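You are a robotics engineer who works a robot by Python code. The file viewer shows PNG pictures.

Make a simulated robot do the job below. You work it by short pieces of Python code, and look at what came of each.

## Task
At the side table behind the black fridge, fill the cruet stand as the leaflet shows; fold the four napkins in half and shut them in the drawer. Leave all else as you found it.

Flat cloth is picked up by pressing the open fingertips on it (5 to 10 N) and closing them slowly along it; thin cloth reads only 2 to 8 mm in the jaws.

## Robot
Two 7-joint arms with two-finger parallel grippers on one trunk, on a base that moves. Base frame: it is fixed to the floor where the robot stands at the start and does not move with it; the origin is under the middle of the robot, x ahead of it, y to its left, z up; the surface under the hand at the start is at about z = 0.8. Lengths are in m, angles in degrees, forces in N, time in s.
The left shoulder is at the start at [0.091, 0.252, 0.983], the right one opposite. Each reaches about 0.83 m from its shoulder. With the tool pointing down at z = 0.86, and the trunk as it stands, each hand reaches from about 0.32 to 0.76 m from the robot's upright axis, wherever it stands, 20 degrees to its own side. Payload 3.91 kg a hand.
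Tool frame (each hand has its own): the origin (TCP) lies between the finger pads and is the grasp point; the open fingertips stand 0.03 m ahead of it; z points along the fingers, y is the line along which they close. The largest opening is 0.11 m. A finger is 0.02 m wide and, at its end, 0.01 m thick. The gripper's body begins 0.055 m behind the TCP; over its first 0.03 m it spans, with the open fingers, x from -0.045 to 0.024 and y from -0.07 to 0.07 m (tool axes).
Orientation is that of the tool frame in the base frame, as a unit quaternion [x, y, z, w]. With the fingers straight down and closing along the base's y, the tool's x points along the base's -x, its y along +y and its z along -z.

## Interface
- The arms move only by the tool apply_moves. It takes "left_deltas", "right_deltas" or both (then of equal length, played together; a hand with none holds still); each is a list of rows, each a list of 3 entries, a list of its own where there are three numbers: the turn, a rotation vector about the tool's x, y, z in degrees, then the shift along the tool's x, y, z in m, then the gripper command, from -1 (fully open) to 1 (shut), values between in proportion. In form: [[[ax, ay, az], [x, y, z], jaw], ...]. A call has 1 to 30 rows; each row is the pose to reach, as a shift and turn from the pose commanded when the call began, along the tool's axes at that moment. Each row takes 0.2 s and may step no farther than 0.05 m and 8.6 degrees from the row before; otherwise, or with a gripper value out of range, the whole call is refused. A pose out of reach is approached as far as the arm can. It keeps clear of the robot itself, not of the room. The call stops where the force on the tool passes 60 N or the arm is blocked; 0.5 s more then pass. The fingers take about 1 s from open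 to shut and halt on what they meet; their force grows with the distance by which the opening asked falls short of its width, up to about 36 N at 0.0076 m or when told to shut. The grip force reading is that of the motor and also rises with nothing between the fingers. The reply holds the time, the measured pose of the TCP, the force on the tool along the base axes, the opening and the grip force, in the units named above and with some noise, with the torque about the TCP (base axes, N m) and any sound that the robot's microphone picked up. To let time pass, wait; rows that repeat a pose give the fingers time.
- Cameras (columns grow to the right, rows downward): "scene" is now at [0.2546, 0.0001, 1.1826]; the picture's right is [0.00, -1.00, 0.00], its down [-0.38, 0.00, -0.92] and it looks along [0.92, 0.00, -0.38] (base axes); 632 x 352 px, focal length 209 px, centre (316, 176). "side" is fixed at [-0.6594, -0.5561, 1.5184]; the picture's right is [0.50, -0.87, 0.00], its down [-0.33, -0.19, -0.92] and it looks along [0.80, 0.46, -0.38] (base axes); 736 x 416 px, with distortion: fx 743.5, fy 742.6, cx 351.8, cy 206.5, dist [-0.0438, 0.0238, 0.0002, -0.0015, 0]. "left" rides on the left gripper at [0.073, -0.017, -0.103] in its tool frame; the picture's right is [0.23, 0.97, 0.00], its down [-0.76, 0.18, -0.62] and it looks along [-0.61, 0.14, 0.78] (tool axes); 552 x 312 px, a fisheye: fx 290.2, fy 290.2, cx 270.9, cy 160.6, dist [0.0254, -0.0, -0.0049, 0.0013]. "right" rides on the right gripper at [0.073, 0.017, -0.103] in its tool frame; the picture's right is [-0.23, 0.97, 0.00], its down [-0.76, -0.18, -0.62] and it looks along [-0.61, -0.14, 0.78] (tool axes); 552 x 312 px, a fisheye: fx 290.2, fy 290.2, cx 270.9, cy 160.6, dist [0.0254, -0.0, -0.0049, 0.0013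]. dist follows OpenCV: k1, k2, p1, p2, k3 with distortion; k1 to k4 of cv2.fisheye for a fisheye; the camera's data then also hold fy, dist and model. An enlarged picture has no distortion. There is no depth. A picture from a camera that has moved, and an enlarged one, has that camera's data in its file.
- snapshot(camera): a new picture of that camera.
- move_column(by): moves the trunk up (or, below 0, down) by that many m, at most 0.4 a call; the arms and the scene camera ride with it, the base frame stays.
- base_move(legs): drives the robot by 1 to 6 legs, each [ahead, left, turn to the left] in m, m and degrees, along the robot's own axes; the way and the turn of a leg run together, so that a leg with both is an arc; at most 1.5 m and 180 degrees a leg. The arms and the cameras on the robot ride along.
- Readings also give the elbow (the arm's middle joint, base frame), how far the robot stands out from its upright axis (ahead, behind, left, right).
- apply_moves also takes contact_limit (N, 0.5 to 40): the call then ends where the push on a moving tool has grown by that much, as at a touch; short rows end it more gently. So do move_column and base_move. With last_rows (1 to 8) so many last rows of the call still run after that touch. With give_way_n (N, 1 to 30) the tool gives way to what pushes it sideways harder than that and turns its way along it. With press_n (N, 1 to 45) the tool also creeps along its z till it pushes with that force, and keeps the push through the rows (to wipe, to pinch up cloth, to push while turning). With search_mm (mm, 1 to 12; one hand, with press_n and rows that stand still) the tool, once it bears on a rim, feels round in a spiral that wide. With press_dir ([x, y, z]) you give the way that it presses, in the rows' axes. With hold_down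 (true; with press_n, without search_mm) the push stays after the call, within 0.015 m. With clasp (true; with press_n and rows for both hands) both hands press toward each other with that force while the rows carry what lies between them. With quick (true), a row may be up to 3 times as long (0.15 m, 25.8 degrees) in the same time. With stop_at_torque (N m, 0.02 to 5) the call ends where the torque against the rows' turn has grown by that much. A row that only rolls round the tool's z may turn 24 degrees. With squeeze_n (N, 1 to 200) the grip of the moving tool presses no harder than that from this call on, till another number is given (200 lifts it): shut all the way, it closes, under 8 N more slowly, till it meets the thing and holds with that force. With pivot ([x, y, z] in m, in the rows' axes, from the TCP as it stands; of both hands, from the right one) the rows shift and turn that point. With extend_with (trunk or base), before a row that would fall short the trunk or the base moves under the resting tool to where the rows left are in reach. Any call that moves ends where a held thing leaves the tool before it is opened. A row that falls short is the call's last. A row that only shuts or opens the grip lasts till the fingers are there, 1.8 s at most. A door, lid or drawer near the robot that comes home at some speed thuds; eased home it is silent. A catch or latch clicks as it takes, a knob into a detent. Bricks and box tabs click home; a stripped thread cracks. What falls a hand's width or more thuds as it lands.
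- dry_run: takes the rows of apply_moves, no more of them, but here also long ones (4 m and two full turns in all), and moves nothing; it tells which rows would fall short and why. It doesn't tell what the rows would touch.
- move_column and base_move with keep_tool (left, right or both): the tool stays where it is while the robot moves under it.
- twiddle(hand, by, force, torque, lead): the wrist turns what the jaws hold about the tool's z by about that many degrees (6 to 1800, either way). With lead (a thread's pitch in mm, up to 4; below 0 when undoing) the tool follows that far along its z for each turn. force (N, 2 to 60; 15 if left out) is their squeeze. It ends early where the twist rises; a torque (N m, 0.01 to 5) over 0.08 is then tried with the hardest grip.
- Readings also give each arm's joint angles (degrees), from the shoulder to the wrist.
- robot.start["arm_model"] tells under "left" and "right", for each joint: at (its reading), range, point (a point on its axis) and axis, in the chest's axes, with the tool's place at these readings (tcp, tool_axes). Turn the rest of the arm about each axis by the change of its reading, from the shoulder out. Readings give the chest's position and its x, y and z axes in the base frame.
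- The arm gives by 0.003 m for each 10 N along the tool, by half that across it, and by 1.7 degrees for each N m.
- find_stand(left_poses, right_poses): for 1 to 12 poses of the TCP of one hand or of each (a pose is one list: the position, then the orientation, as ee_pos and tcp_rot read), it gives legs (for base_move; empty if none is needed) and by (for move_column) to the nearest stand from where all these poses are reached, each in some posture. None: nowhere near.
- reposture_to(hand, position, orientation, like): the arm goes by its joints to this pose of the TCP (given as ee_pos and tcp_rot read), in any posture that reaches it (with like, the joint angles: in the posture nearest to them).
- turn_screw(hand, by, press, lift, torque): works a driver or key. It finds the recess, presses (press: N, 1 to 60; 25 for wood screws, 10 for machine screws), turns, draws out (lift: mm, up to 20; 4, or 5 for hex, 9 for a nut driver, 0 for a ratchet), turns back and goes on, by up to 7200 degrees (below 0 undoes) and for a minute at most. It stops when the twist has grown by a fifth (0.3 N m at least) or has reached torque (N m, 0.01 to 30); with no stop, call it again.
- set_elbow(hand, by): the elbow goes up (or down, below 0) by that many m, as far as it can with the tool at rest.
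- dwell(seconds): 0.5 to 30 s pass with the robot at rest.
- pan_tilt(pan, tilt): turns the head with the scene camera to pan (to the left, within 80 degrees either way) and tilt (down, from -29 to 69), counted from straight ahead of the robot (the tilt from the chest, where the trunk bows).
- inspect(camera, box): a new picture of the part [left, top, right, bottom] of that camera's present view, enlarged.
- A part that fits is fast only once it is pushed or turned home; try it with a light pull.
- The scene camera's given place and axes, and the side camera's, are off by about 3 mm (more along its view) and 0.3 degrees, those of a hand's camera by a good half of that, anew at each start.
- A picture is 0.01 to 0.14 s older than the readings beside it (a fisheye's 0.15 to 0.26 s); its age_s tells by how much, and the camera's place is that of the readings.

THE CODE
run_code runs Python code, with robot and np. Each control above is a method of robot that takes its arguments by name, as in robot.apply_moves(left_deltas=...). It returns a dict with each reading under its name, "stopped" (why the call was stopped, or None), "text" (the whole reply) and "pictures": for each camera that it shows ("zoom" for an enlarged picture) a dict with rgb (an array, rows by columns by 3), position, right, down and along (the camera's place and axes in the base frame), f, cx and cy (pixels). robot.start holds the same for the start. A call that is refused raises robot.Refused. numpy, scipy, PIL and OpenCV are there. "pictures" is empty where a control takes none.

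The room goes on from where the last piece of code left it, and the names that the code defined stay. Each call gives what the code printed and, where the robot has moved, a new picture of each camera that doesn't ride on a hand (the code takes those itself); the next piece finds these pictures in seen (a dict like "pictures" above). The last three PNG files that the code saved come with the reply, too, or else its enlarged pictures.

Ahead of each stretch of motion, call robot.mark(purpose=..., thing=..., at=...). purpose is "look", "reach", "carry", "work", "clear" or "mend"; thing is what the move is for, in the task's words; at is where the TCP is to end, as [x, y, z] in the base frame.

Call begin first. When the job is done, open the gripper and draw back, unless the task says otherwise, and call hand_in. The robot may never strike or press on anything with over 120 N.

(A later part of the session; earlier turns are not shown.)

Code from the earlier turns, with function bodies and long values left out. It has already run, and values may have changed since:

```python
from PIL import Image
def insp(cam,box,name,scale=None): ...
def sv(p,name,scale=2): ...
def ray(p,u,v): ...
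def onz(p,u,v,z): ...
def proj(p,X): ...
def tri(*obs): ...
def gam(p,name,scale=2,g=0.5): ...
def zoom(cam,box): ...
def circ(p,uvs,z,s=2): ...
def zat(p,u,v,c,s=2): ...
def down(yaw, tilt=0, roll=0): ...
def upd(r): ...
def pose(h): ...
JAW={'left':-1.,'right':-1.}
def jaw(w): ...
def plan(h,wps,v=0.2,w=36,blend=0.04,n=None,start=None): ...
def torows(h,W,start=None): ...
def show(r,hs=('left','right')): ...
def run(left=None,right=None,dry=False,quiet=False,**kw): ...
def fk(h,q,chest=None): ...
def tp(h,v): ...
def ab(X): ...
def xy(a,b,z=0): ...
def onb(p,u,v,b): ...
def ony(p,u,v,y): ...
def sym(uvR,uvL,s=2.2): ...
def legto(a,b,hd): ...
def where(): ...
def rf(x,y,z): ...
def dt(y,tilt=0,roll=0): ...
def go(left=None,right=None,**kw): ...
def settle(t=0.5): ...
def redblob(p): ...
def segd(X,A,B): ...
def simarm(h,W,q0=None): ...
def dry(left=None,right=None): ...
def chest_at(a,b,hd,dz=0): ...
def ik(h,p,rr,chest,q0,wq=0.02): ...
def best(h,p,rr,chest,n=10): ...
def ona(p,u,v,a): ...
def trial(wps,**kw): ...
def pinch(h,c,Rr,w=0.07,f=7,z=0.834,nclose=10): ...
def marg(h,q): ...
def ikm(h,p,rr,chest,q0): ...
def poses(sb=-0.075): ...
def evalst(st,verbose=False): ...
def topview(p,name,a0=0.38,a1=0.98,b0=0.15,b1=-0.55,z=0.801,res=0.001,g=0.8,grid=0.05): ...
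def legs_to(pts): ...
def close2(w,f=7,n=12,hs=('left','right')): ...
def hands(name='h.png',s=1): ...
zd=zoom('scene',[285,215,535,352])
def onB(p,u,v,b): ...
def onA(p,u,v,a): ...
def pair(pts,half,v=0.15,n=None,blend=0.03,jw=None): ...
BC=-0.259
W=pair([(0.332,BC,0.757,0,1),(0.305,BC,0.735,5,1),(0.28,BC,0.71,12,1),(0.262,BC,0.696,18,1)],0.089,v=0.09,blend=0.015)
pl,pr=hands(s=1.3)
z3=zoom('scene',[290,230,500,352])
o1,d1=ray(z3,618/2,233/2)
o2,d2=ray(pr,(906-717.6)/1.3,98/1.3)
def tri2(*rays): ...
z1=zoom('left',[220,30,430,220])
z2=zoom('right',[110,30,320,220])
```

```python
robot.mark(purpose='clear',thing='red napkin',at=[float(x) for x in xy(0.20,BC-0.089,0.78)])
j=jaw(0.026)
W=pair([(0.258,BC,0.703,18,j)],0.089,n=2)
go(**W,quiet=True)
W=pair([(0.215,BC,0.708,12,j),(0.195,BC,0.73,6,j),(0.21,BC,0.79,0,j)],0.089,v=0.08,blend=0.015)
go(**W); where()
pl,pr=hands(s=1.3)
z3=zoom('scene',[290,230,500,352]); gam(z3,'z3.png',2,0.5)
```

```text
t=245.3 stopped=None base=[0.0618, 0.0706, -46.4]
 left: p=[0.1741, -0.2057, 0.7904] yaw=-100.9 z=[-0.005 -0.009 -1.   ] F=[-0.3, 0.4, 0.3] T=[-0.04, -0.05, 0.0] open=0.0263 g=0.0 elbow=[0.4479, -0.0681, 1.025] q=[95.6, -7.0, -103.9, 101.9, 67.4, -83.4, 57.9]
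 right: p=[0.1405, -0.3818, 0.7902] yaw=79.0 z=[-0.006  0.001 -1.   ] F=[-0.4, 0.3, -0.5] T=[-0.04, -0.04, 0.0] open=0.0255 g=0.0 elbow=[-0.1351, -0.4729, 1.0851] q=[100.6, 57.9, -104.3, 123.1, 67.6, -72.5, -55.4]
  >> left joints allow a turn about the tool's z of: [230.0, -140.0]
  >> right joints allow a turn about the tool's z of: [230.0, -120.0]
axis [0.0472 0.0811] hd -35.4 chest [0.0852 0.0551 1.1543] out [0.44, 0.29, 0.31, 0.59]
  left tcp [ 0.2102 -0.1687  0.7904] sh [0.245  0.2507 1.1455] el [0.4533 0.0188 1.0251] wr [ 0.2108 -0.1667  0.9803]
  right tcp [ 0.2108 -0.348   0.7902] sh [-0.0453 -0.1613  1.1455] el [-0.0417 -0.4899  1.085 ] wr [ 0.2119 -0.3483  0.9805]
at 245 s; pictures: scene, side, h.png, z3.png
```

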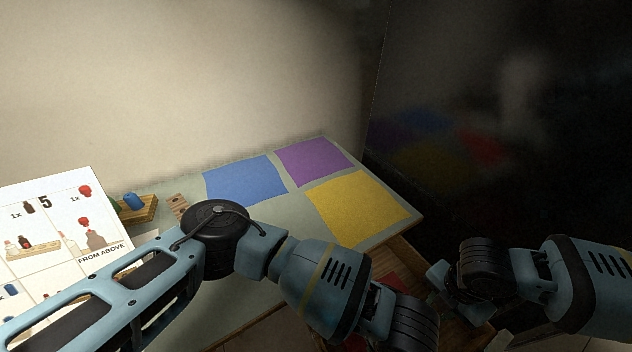

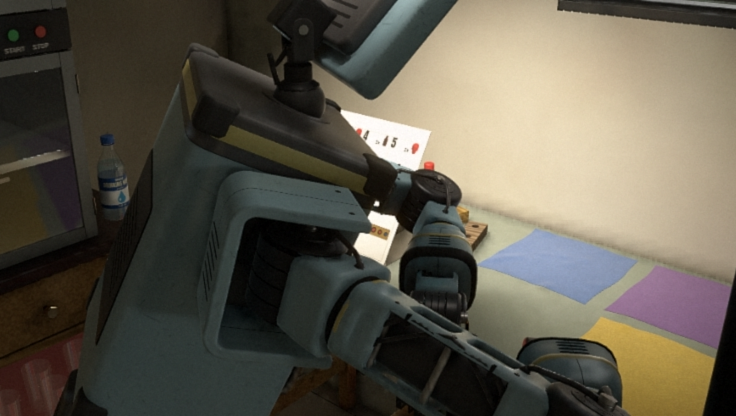

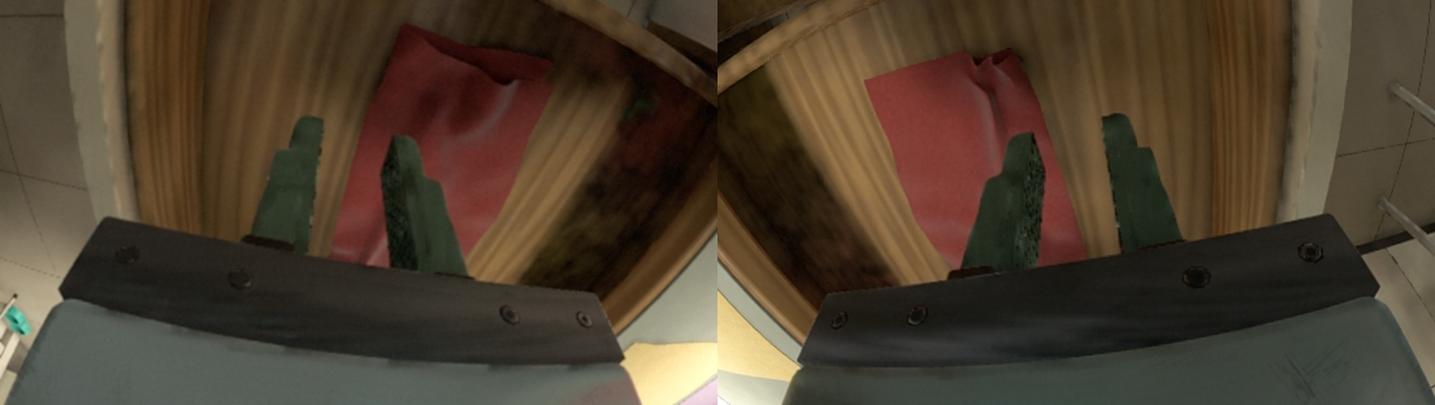

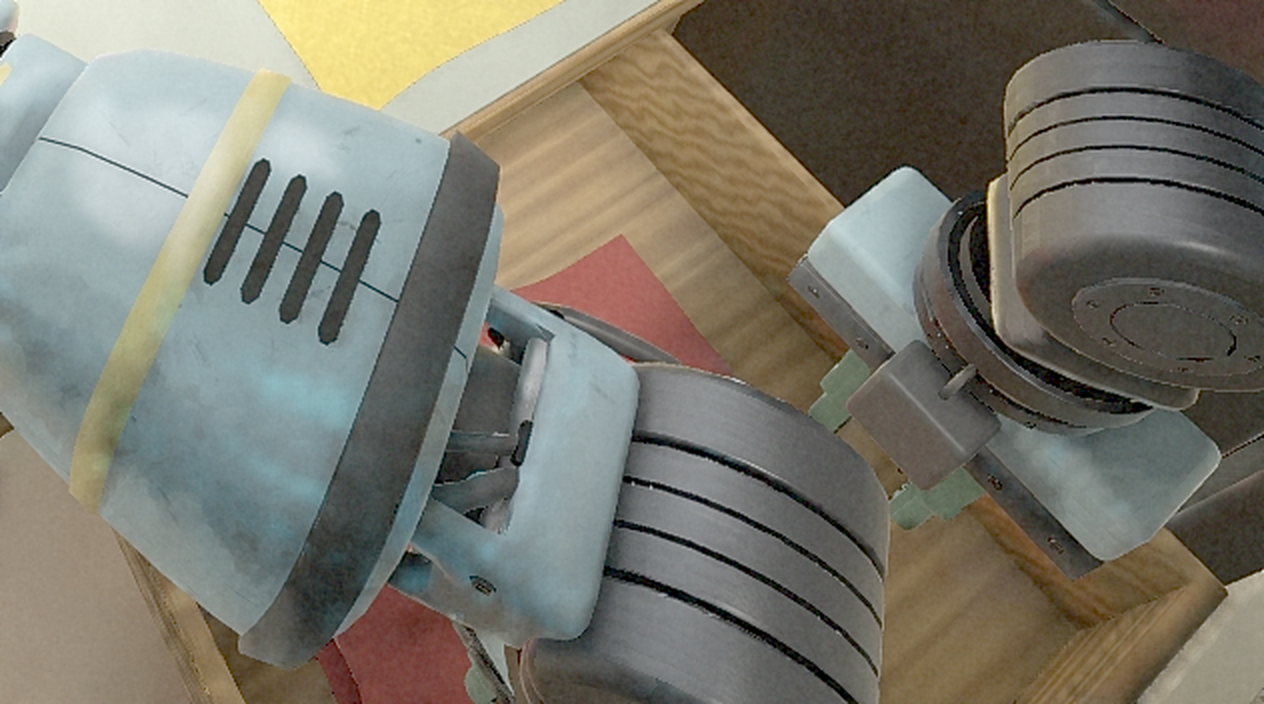

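```python
def drawerview(name='t1.png',z=0.667):
    pl=robot.snapshot(camera='left')['pictures']['left']; pr=robot.snapshot(camera='right')['pictures']['right']
    A=topview(pl,'tmp.png',0.09,0.42,-0.06,-0.46,z=z,res=0.0006,g=0.6); B=topview(pr,'tmp.png',0.09,0.42,-0.06,-0.46,z=z,res=0.0006,g=0.6)
    import os; os.remove('tmp.png')
    Image.fromarray(np.hstack([A,B])).save(name); return pl,pr
drawerview()
z1=zoom('left',[250,0,450,200]); gam(z1,'z1.png',1.6,0.6)
z2=zoom('right',[100,10,300,210]); gam(z2,'z2.png',1.6,0.6)
```

```text
at 245 s; pictures: t1.png, z1.png, z2.png
```

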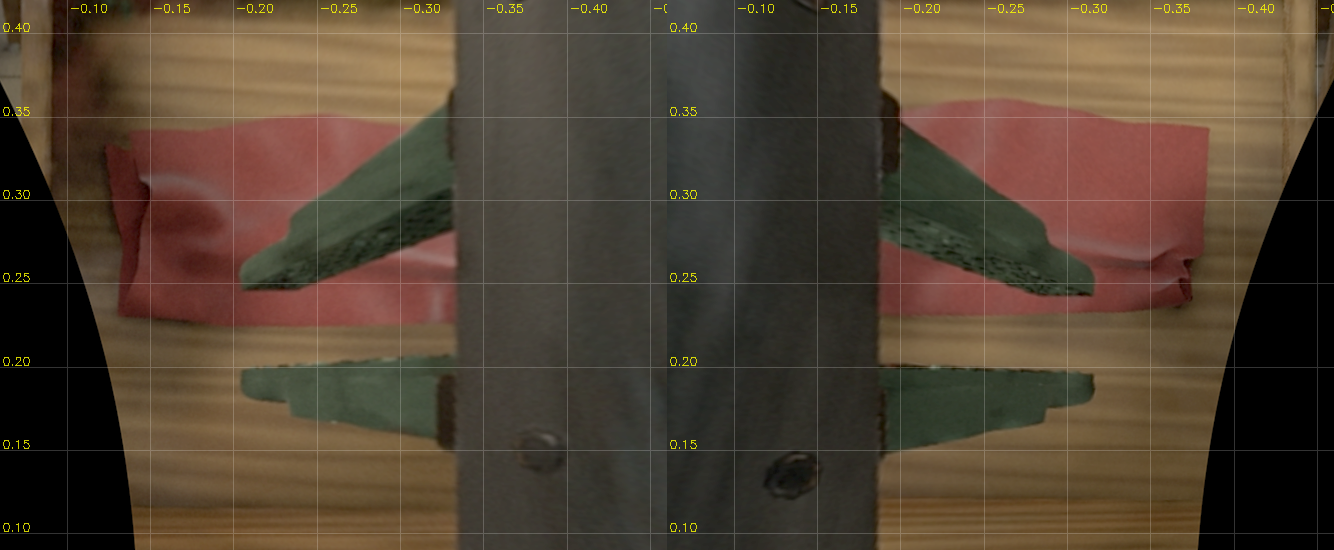

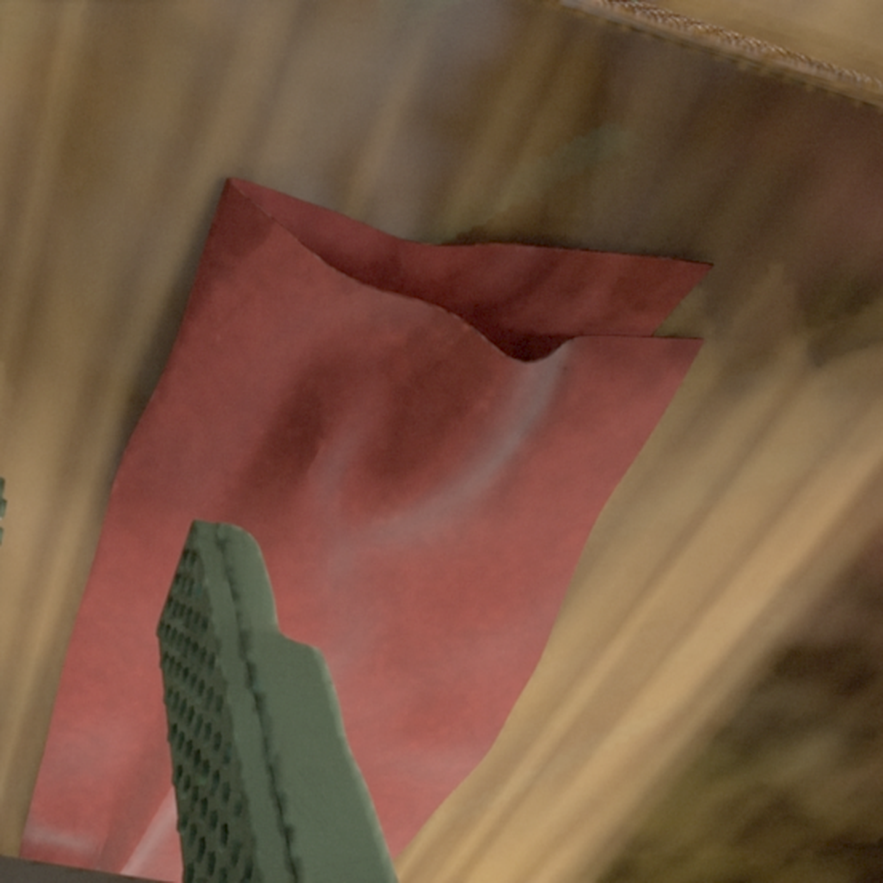

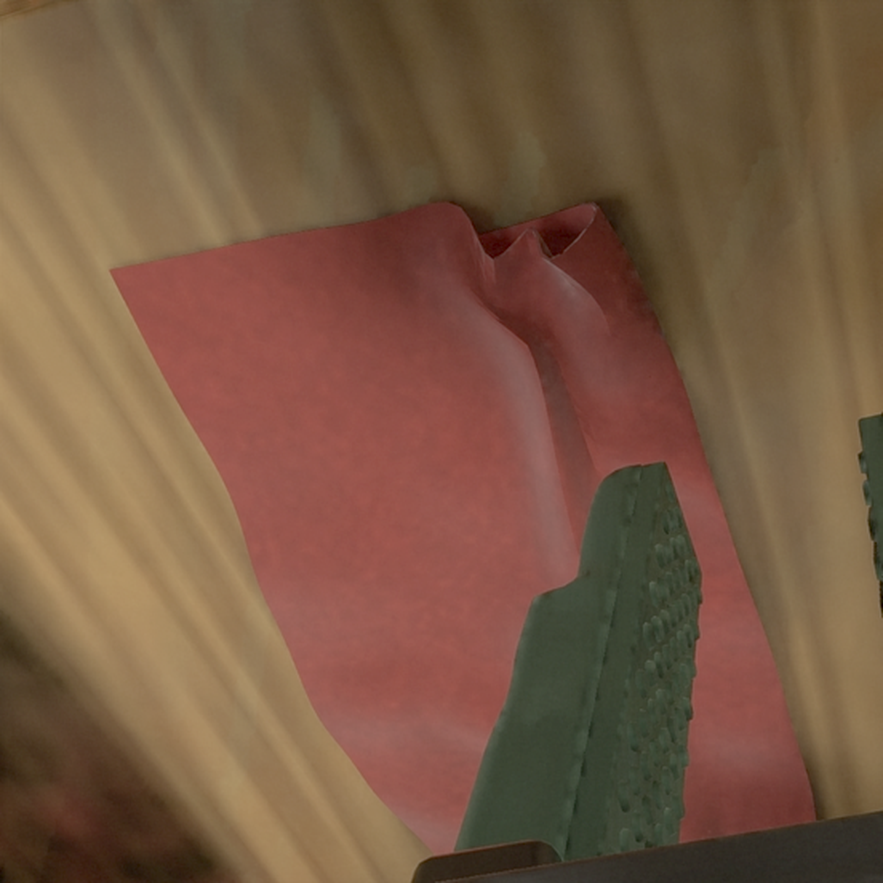

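```python
robot.mark(purpose='reach',thing='yellow napkin',at=[float(x) for x in xy(0.537,-0.262,0.834)])
w=0.046
Wl=plan('left',[(xy(0.26,-0.18,0.885),dt(-90),jaw(w)),(xy(0.50,-0.255,0.90),None,None),(xy(0.537,-0.262,0.885),None,None)],v=0.22)
for q,e,el in simarm('left',Wl)[::2]: print(q.round(0),round(e,1),el.round(2))
go(left=Wl); where()
pl=robot.snapshot(camera='left')['pictures']['left']
topview(pl,'t1.png',0.38,0.70,-0.15,-0.52,res=0.0006); gam(pl,'t2.png',2,0.8)
```

```text
[  97.   -6. -102.  103.   69.  -84.   57.] 0.0 [0.46 0.02 1.03]
[103.  -3. -95. 105.  76. -89.  53.] 0.0 [0.48 0.03 1.07]
[106.   2. -92. 100.  80. -89.  43.] 0.0 [0.5  0.05 1.09]
[107.   5. -91.  89.  82. -88.  29.] 0.0 [0.52 0.06 1.1 ]
[109.   5. -90.  75.  83. -88.  15.] 0.0 [0.52 0.06 1.1 ]
[108.   2. -89.  59.  83. -86.   2.] 0.0 [0.51 0.05 1.1 ]
t=248.1 stopped=None base=[0.0618, 0.0706, -46.4]
 left: p=[0.476, -0.3601, 0.8856] yaw=-101.1 z=[ 0.002  0.001 -1.   ] F=[-0.4, 0.4, 0.4] T=[-0.04, -0.06, 0.0] open=0.0462 g=0.1 elbow=[0.5021, -0.054, 1.0989] q=[108.0, 1.5, -88.6, 55.6, 82.6, -86.5, -0.7]
  >> left joints allow a turn about the tool's z of: [170.0, -170.0]
axis [0.0472 0.0811] hd -35.4 chest [0.085  0.055  1.1534] out [0.66, 0.29, 0.31, 0.59]
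  left tcp [ 0.536  -0.2627  0.8856] sh [0.2448 0.2506 1.1446] el [0.5025 0.0429 1.0987] wr [ 0.5354 -0.263   1.0758]
  right tcp [ 0.2107 -0.3479  0.7899] sh [-0.0455 -0.1613  1.1446] el [-0.0424 -0.49    1.0843] wr [ 0.2112 -0.3484  0.9799]
at 248 s; pictures: scene, side, t1.png, t2.png
```

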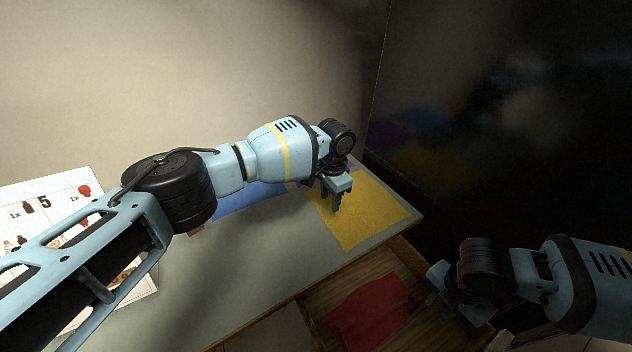

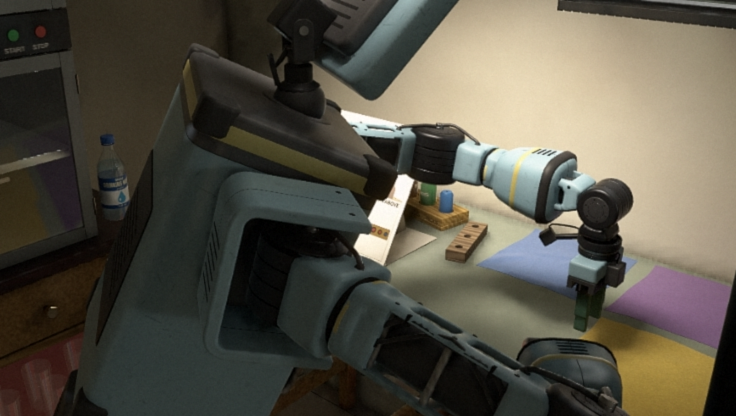

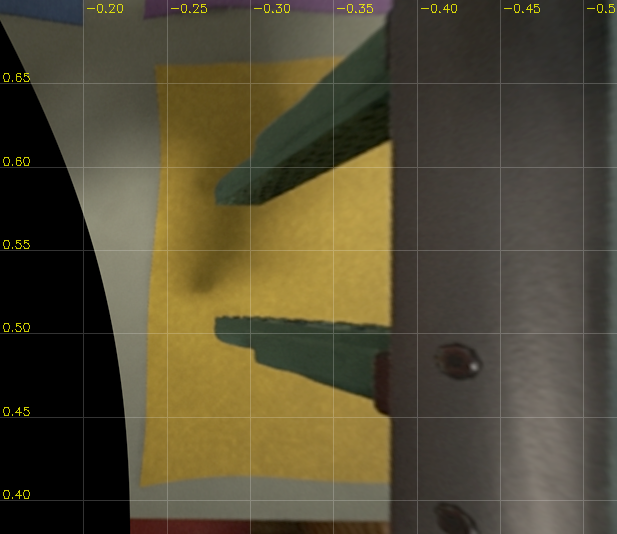

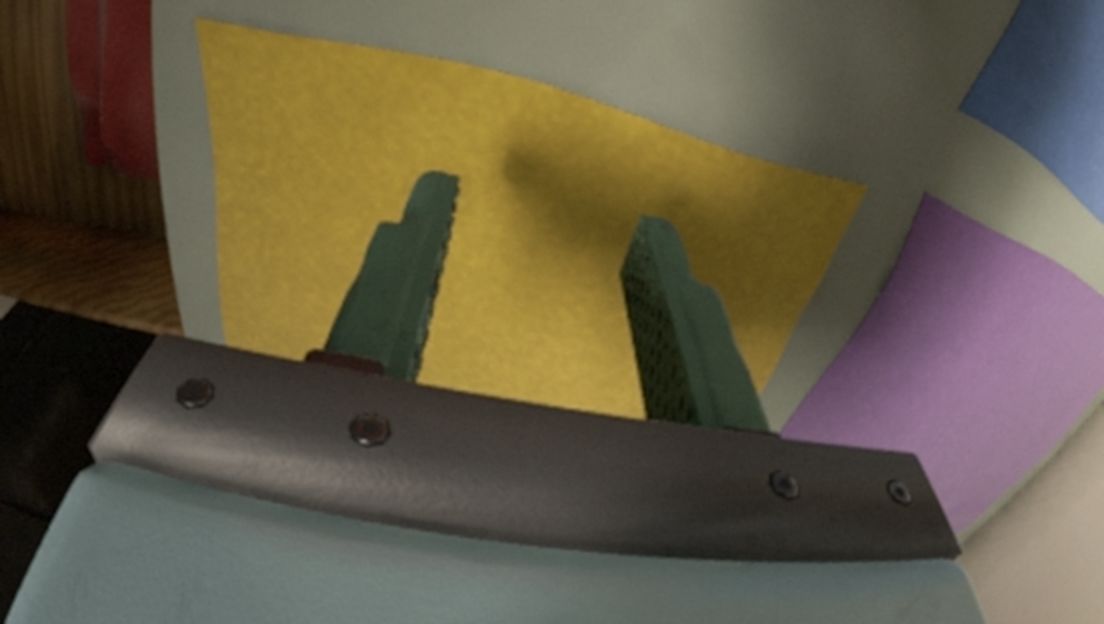

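```python
go(left=plan('left',[(xy(0.5345,-0.269,0.835),dt(-90),jaw(w))],v=0.08),quiet=True)
robot.mark(purpose='work',thing='yellow napkin',at=[float(x) for x in xy(0.5345,-0.269,0.832)])
r=close2(w,n=9,hs=('left',))
pl=robot.snapshot(camera='left')['pictures']['left']; gam(pl,'t2.png',2,0.8)
assert r['left_opening']>0.0012
robot.mark(purpose='work',thing='yellow napkin',at=[float(x) for x in xy(0.5345,-0.10,0.838)])
Wr=plan('right',[(xy(0.25,-0.35,0.885),dt(90),jaw(w)),(xy(0.48,-0.32,0.90),None,None),(xy(0.535,-0.298,0.885),None,None)],v=0.2)
Wl=plan('left',[(xy(0.5345,-0.262,0.839),dt(-90),1),(xy(0.5345,-0.10,0.839),None,1)],n=len(Wr)-2,blend=0.005)
go(left=Wl,right=Wr); where()
pl,pr=hands(s=1.3)
topview(pr,'t1.png',0.38,0.70,-0.05,-0.42,res=0.0006);
```

```text
t=253.1 stopped=None base=[0.0617, 0.0706, -46.4]
 left: p=[0.4733, -0.3661, 0.8328] yaw=-101.1 z=[ 0.003 -0.003 -1.   ] F=[-0.6, -0.6, 5.8] T=[-0.03, 0.0, 0.01] open=0.002 g=36.6 elbow=[0.484, -0.0609, 1.0732] q=[103.5, -1.5, -91.0, 49.2, 80.8, -81.2, -3.4]
  >> left_mean force: [-0.97, -0.44, 7.49]
  >> right_mean force: [-0.12, 0.37, -0.39]
  >> left joints allow a turn about the tool's z of: [160.0, -180.0]
t=255.9 stopped=None base=[0.0617, 0.0706, -46.4]
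 left: p=[0.5061, -0.199, 0.8361] yaw=-101.1 z=[-0.006  0.001 -1.   ] F=[-0.1, 0.2, 0.4] T=[-0.05, -0.01, 0.0] open=0.002 g=36.2 elbow=[0.596, 0.092, 1.076] q=[102.6, 31.4, -92.7, 96.7, 77.8, -81.9, 11.5]
 right: p=[0.468, -0.3947, 0.886] yaw=79.1 z=[ 0.005  0.007 -1.   ] F=[-0.3, 0.3, -0.3] T=[-0.03, -0.04, 0.0] open=0.0465 g=0.0 elbow=[0.16, -0.3831, 1.1091] q=[109.7, 3.7, -92.3, 52.8, 87.1, -83.8, -75.9]
  >> left joints allow a turn about the tool's z of: [180.0, -160.0]
  >> right joints allow a turn about the tool's z of: [250.0, -90.0]
axis [0.0471 0.0811] hd -35.4 chest [0.0848 0.0552 1.1551] out [0.67, 0.29, 0.47, 0.32]
  left tcp [ 0.5348 -0.0988  0.8361] sh [0.2447 0.2508 1.1463] el [0.568  0.2037 1.076 ] wr [ 0.5355 -0.0991  1.0262]
  right tcp [ 0.5347 -0.2981  0.886 ] sh [-0.0457 -0.1611  1.1464] el [ 0.2306 -0.3455  1.1092] wr [ 0.5341 -0.2995  1.0761]
at 256 s; pictures: scene, side, t2.png, h.png, t1.png
```

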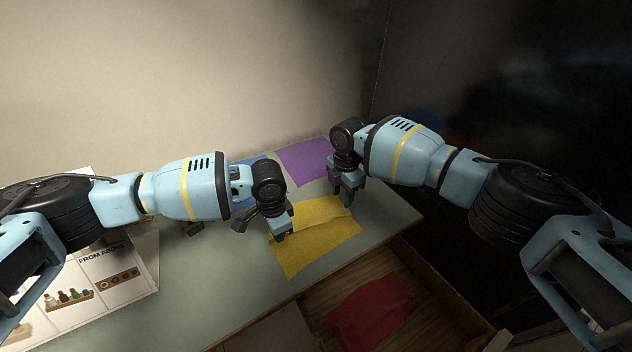

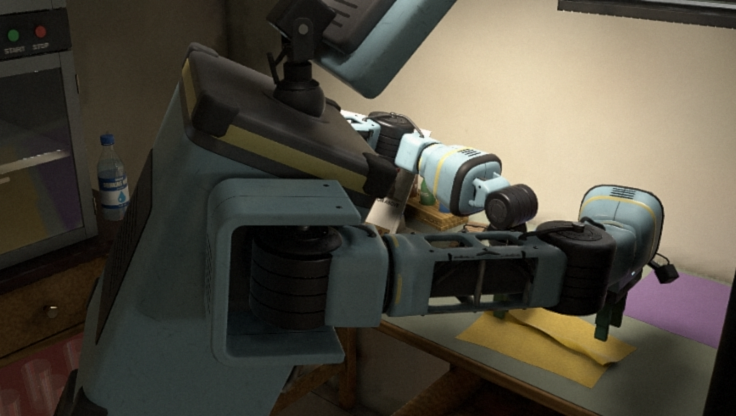

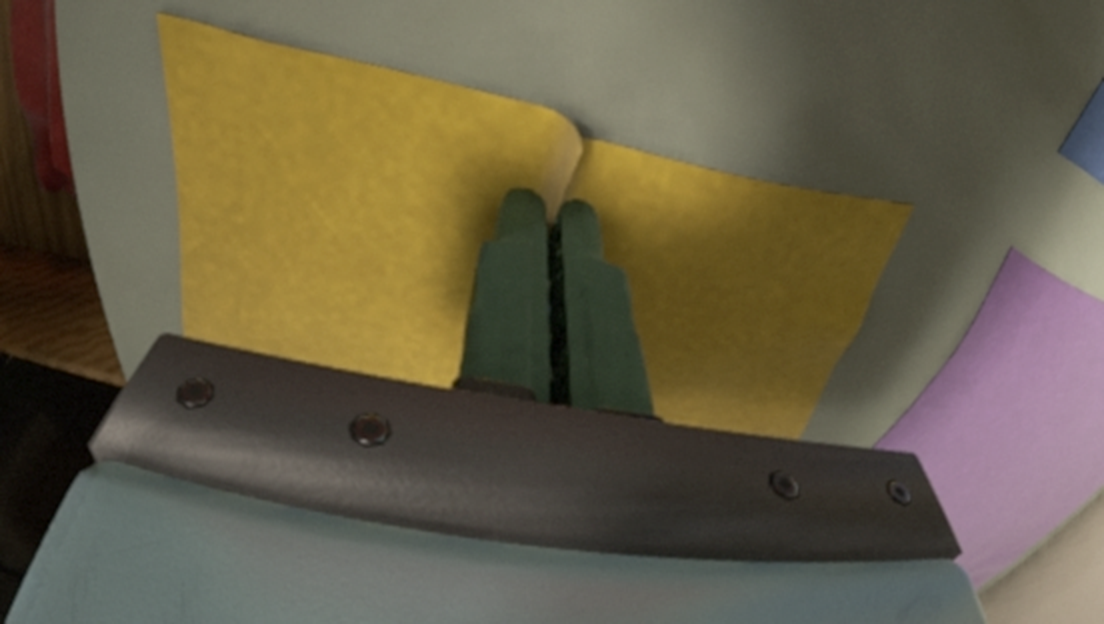

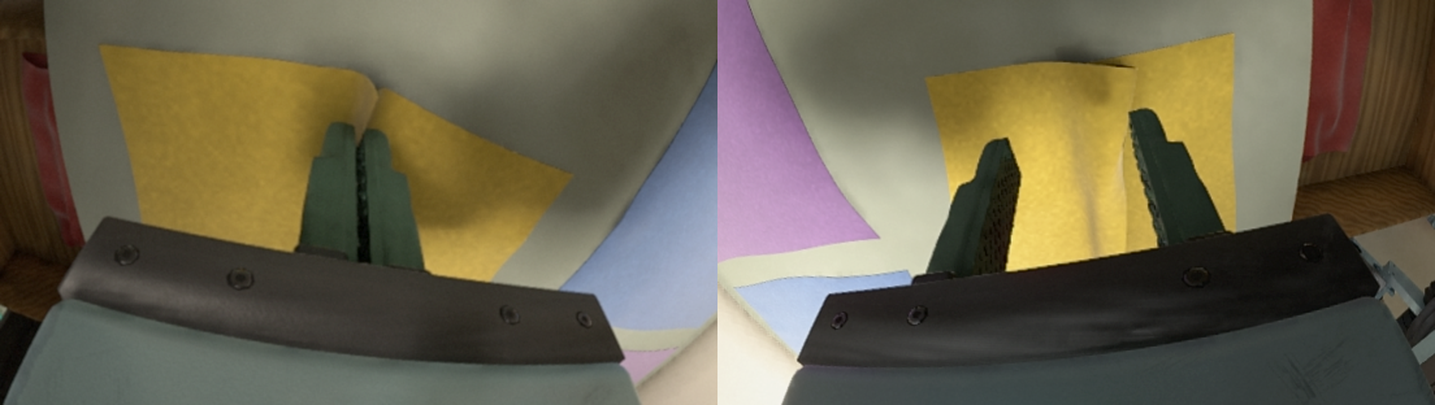

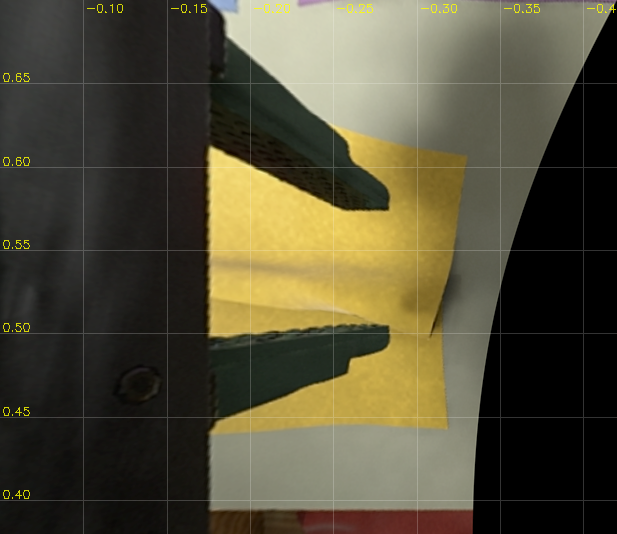

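```python
robot.mark(purpose='mend',thing='yellow napkin',at=[float(x) for x in xy(0.526,-0.291,0.832)])
w0=0.064
go(right=plan('right',[(xy(0.526,-0.291,0.86),dt(90),jaw(w0)),(xy(0.526,-0.291,0.835),None,None)],v=0.07,blend=0.01),quiet=True)
js=[jaw(w0)]*3+list(np.linspace(jaw(w0),-1,7)[1:])+[-1.0]
r=upd(robot.apply_moves(right_deltas=[[[0,0,0],[0.0002*i,0,0],float(j)] for i,j in enumerate(js)],press_n=6)); JAW['right']=-1.0; show(r)
pr=robot.snapshot(camera='right')['pictures']['right']; gam(pr,'t2.png',2,0.8)
topview(pr,'t1.png',0.38,0.70,-0.05,-0.42,res=0.0006);
z4=zoom('side',[470,290,650,400]); gam(z4,'z4.png',1.6,0.7)
```

```text
t=260.8 stopped=None base=[0.0617, 0.0706, -46.4]
 left: p=[0.5054, -0.1989, 0.8366] yaw=-101.1 z=[-0.006  0.001 -1.   ] F=[-0.1, -0.1, 0.4] T=[-0.04, -0.01, 0.0] open=0.002 g=35.7 elbow=[0.597, 0.0921, 1.0751] q=[102.8, 31.4, -92.6, 96.8, 77.9, -82.0, 11.5]
 right: p=[0.4597, -0.3874, 0.8333] yaw=79.0 z=[ 0.007 -0.002 -1.   ] F=[-3.3, 1.2, 6.1] T=[-0.03, -0.2, 0.05] open=0.1092 g=0.0 elbow=[0.1569, -0.382, 1.0841] q=[106.0, 4.0, -95.8, 53.9, 85.6, -78.6, -74.3]
  >> right joints allow a turn about the tool's z of: [250.0, -90.0]
at 261 s; pictures: scene, side, t2.png, t1.png, z4.png
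```

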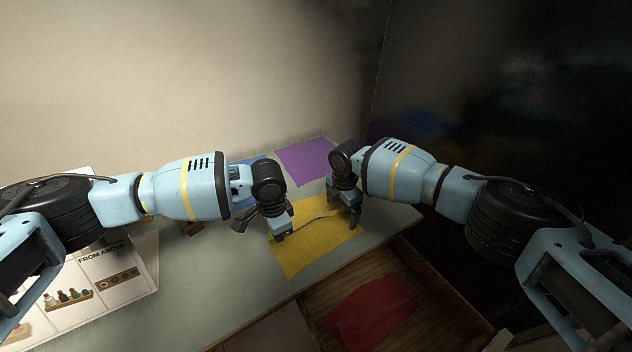

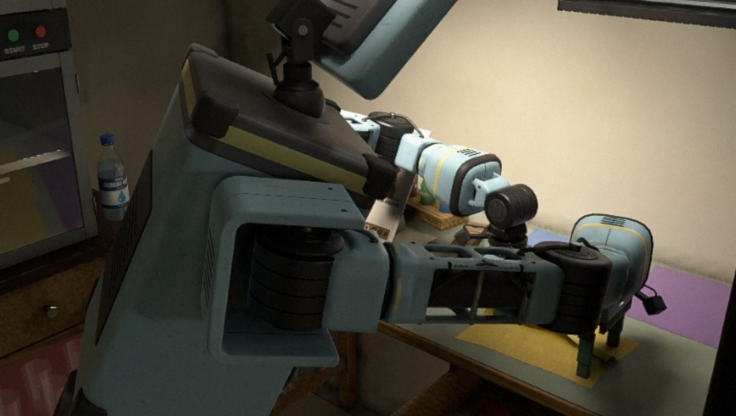

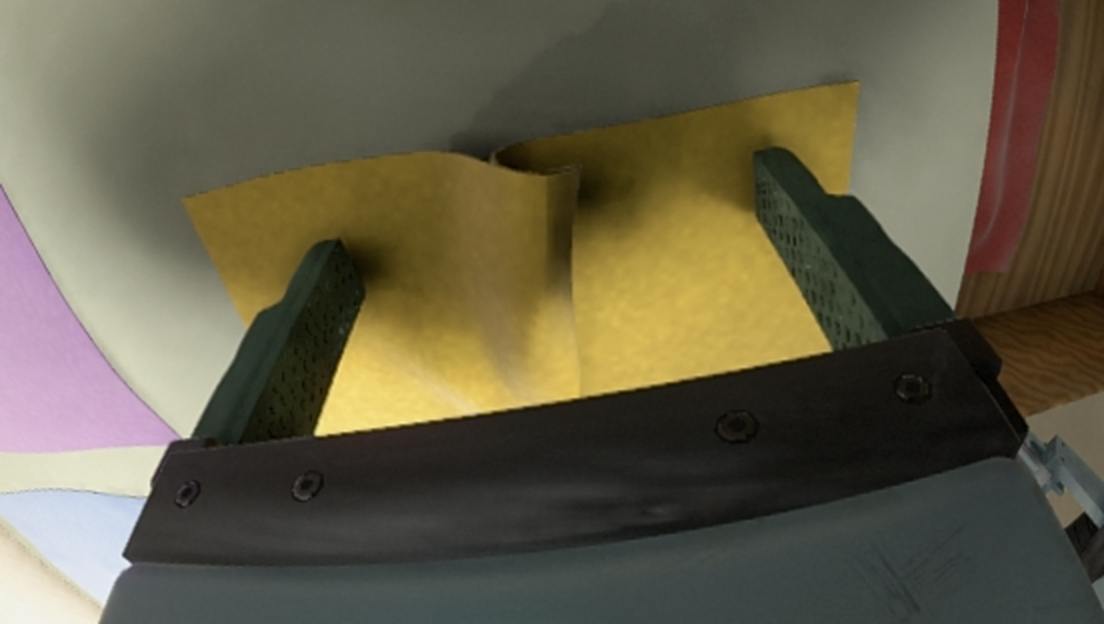

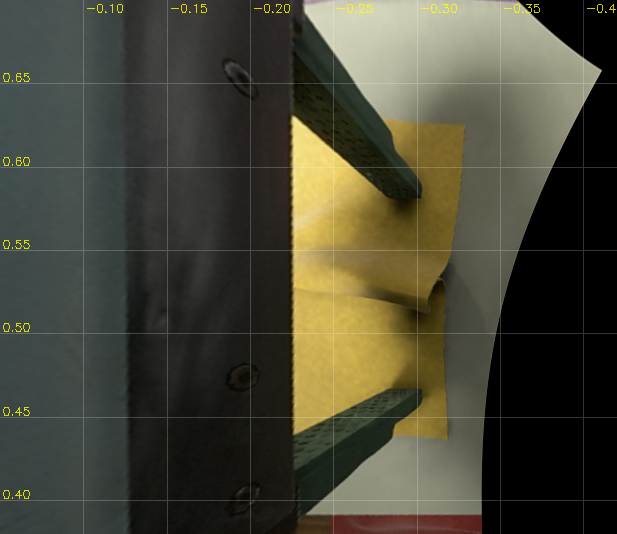

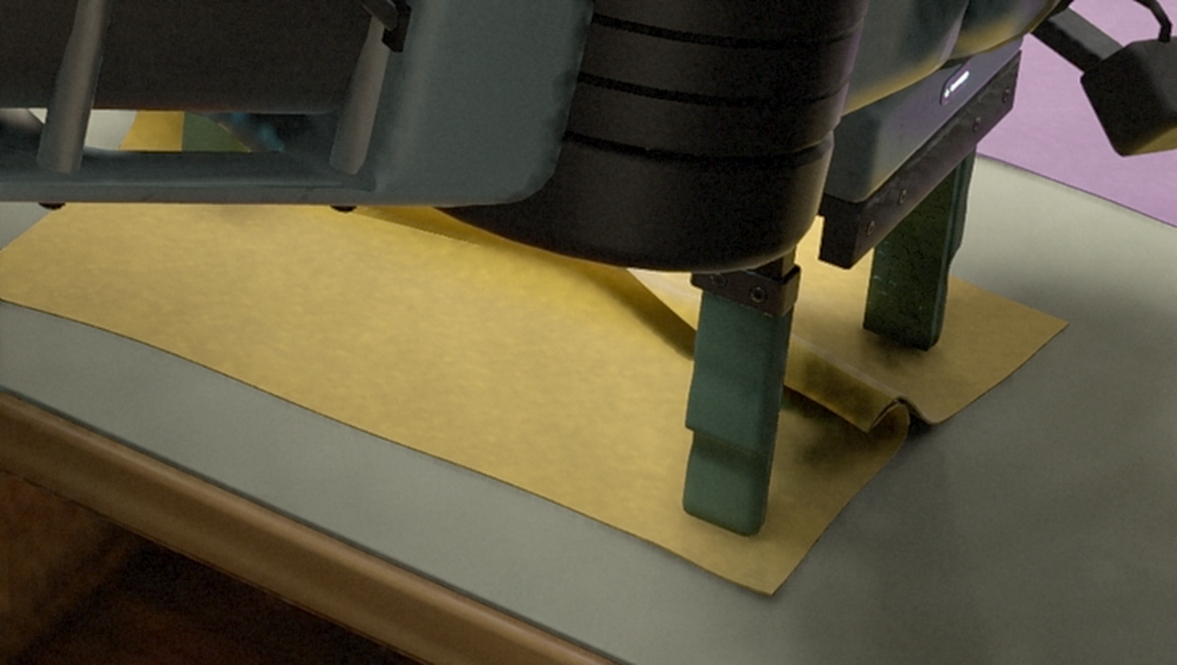

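```python
robot.mark(purpose='work',thing='yellow napkin',at=[float(x) for x in xy(0.537,-0.291,0.836)])
R=dt(90)
W=[(xy(0.526,-0.291,0.8385),R,-1.0),(xy(0.527,-0.291,0.839),R,-1.0)]+[(xy(a,-0.291,z),R,jaw(x)) for a,z,x in [(0.53,0.839,0.095),(0.533,0.838,0.08),(0.535,0.837,0.065),(0.536,0.8365,0.055),(0.5365,0.836,0.045),(0.537,0.836,0.036),(0.5372,0.836,0.027),(0.5374,0.836,0.018),(0.5376,0.836,0.009),(0.5378,0.836,0),(0.5378,0.836,0)]]
go(right=W)
pr=robot.snapshot(camera='right')['pictures']['right']
topview(pr,'t1.png',0.38,0.70,-0.05,-0.42,res=0.0006);
z2=zoom('right',[170,30,390,190]); gam(z2,'z2.png',1.6,0.7)
z4=zoom('side',[470,290,650,400]); gam(z4,'z4.png',1.6,0.7)
```

```text
t=269.5 stopped=None base=[0.0617, 0.0706, -46.4]
 right: p=[0.4728, -0.3889, 0.8335] yaw=78.9 z=[-0.007  0.002 -1.   ] F=[-0.5, 0.7, 0.2] T=[-0.02, -0.02, -0.03] open=0.0028 g=23.9 elbow=[0.172, -0.3649, 1.083] q=[105.6, 0.1, -95.1, 46.6, 85.9, -79.6, -77.8]
  >> right joints allow a turn about the tool's z of: [250.0, -90.0]
at 270 s; pictures: scene, side, t1.png, z2.png, z4.png
```

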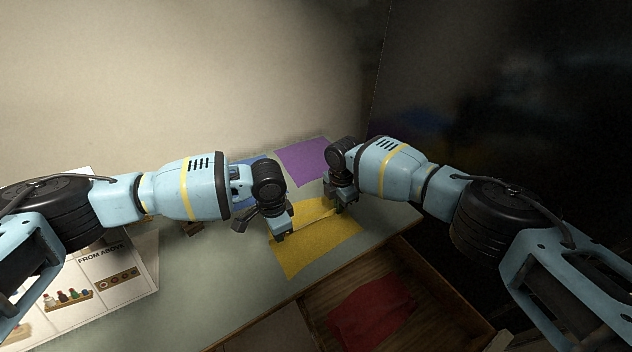

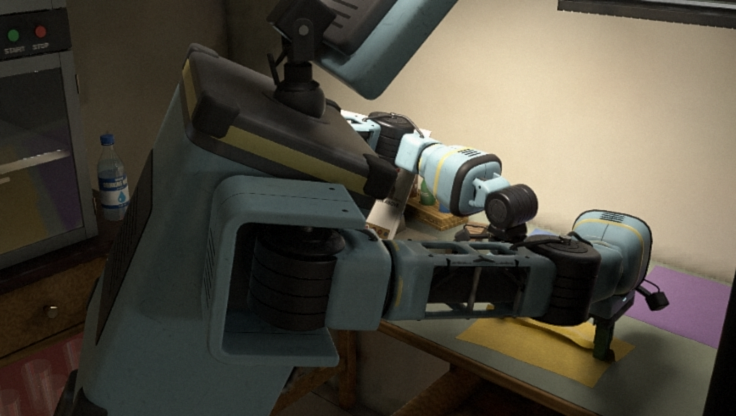

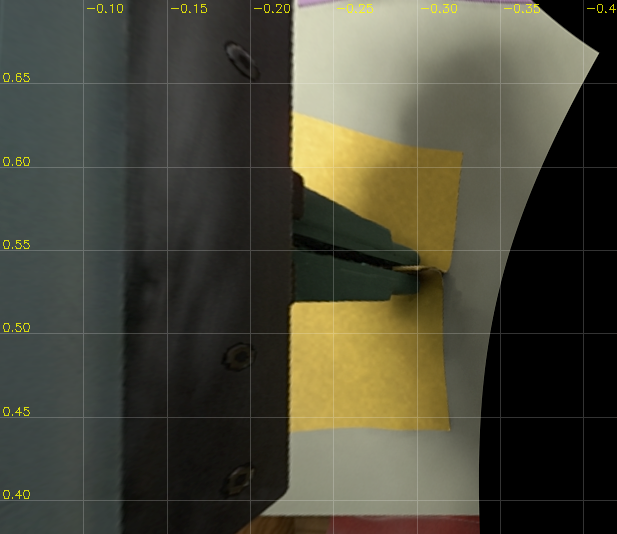

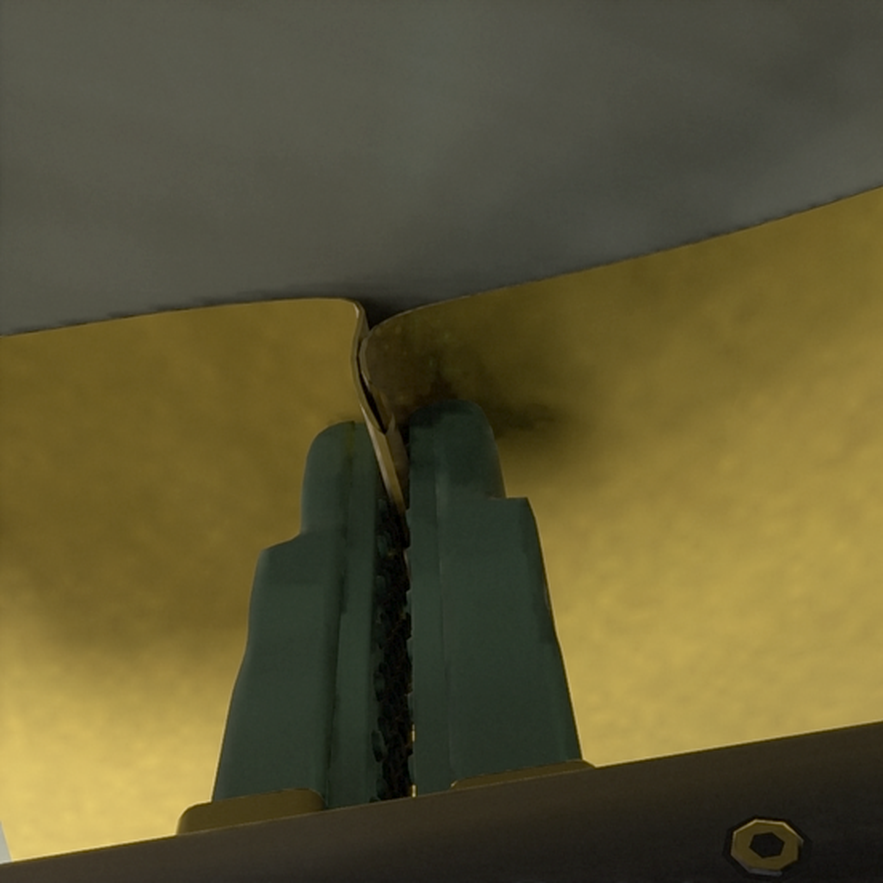

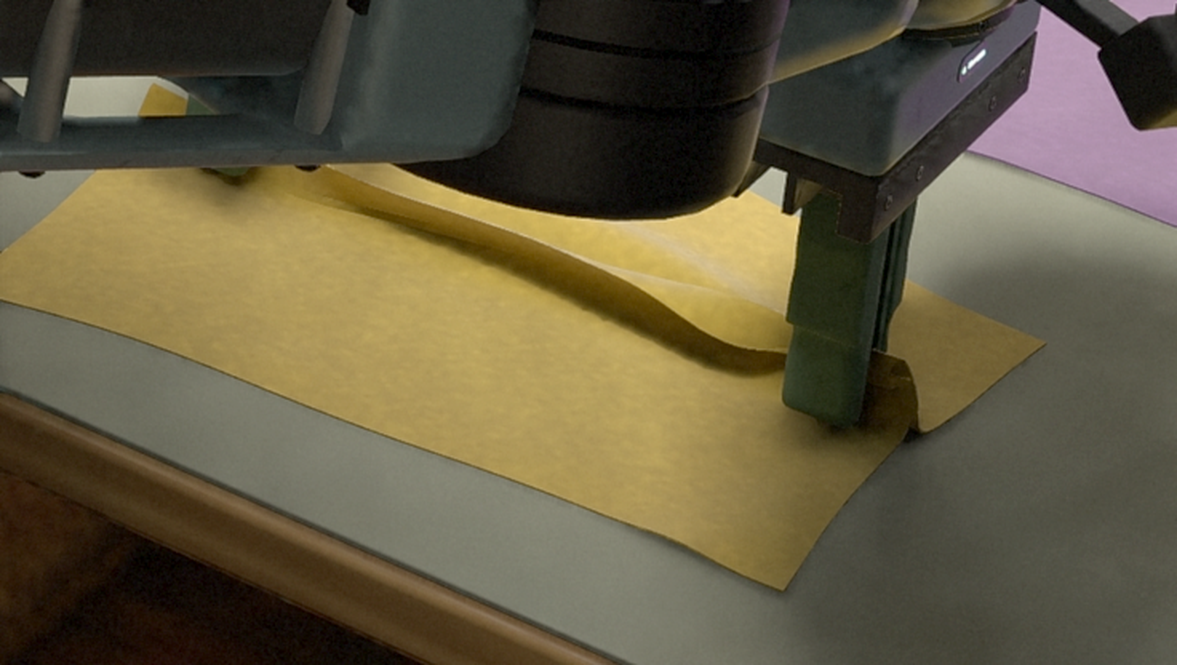

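```python
robot.mark(purpose='mend',thing='yellow napkin',at=[float(x) for x in xy(0.5375,-0.291,0.837)])
rows=[[[0,0,0],[0,0,0],1.0]]*3+[[[0,0,0],[0,-0.0125*k/4,0],jaw(0.003+0.025*k/4)] for k in range(1,5)]+[[[0,0,0],[0,-0.0125,0],jaw(0.028)]]
r=upd(robot.apply_moves(right_deltas=rows,press_n=7)); JAW['right']=jaw(0.028); show(r,['right'])
pr=robot.snapshot(camera='right')['pictures']['right']
topview(pr,'t1.png',0.38,0.70,-0.05,-0.42,res=0.0006);
z2=zoom('right',[170,30,390,190]); gam(z2,'z2.png',1.6,0.7)
z4=zoom('side',[470,290,650,400]); gam(z4,'z4.png',1.6,0.7)
```

```text
t=271.4 stopped=None base=[0.0618, 0.0706, -46.4]
 right: p=[0.4847, -0.3916, 0.8333] yaw=79.0 z=[-0.007 -0.001 -1.   ] F=[-2.5, 1.0, 2.4] T=[-0.03, -0.06, 0.01] open=0.028 g=0.0 elbow=[0.1859, -0.3471, 1.0822] q=[105.3, -3.8, -94.4, 38.8, 86.1, -79.8, -81.7]
  >> right joints allow a turn about the tool's z of: [250.0, -90.0]
at 271 s; pictures: scene, side, t1.png, z2.png, z4.png
```

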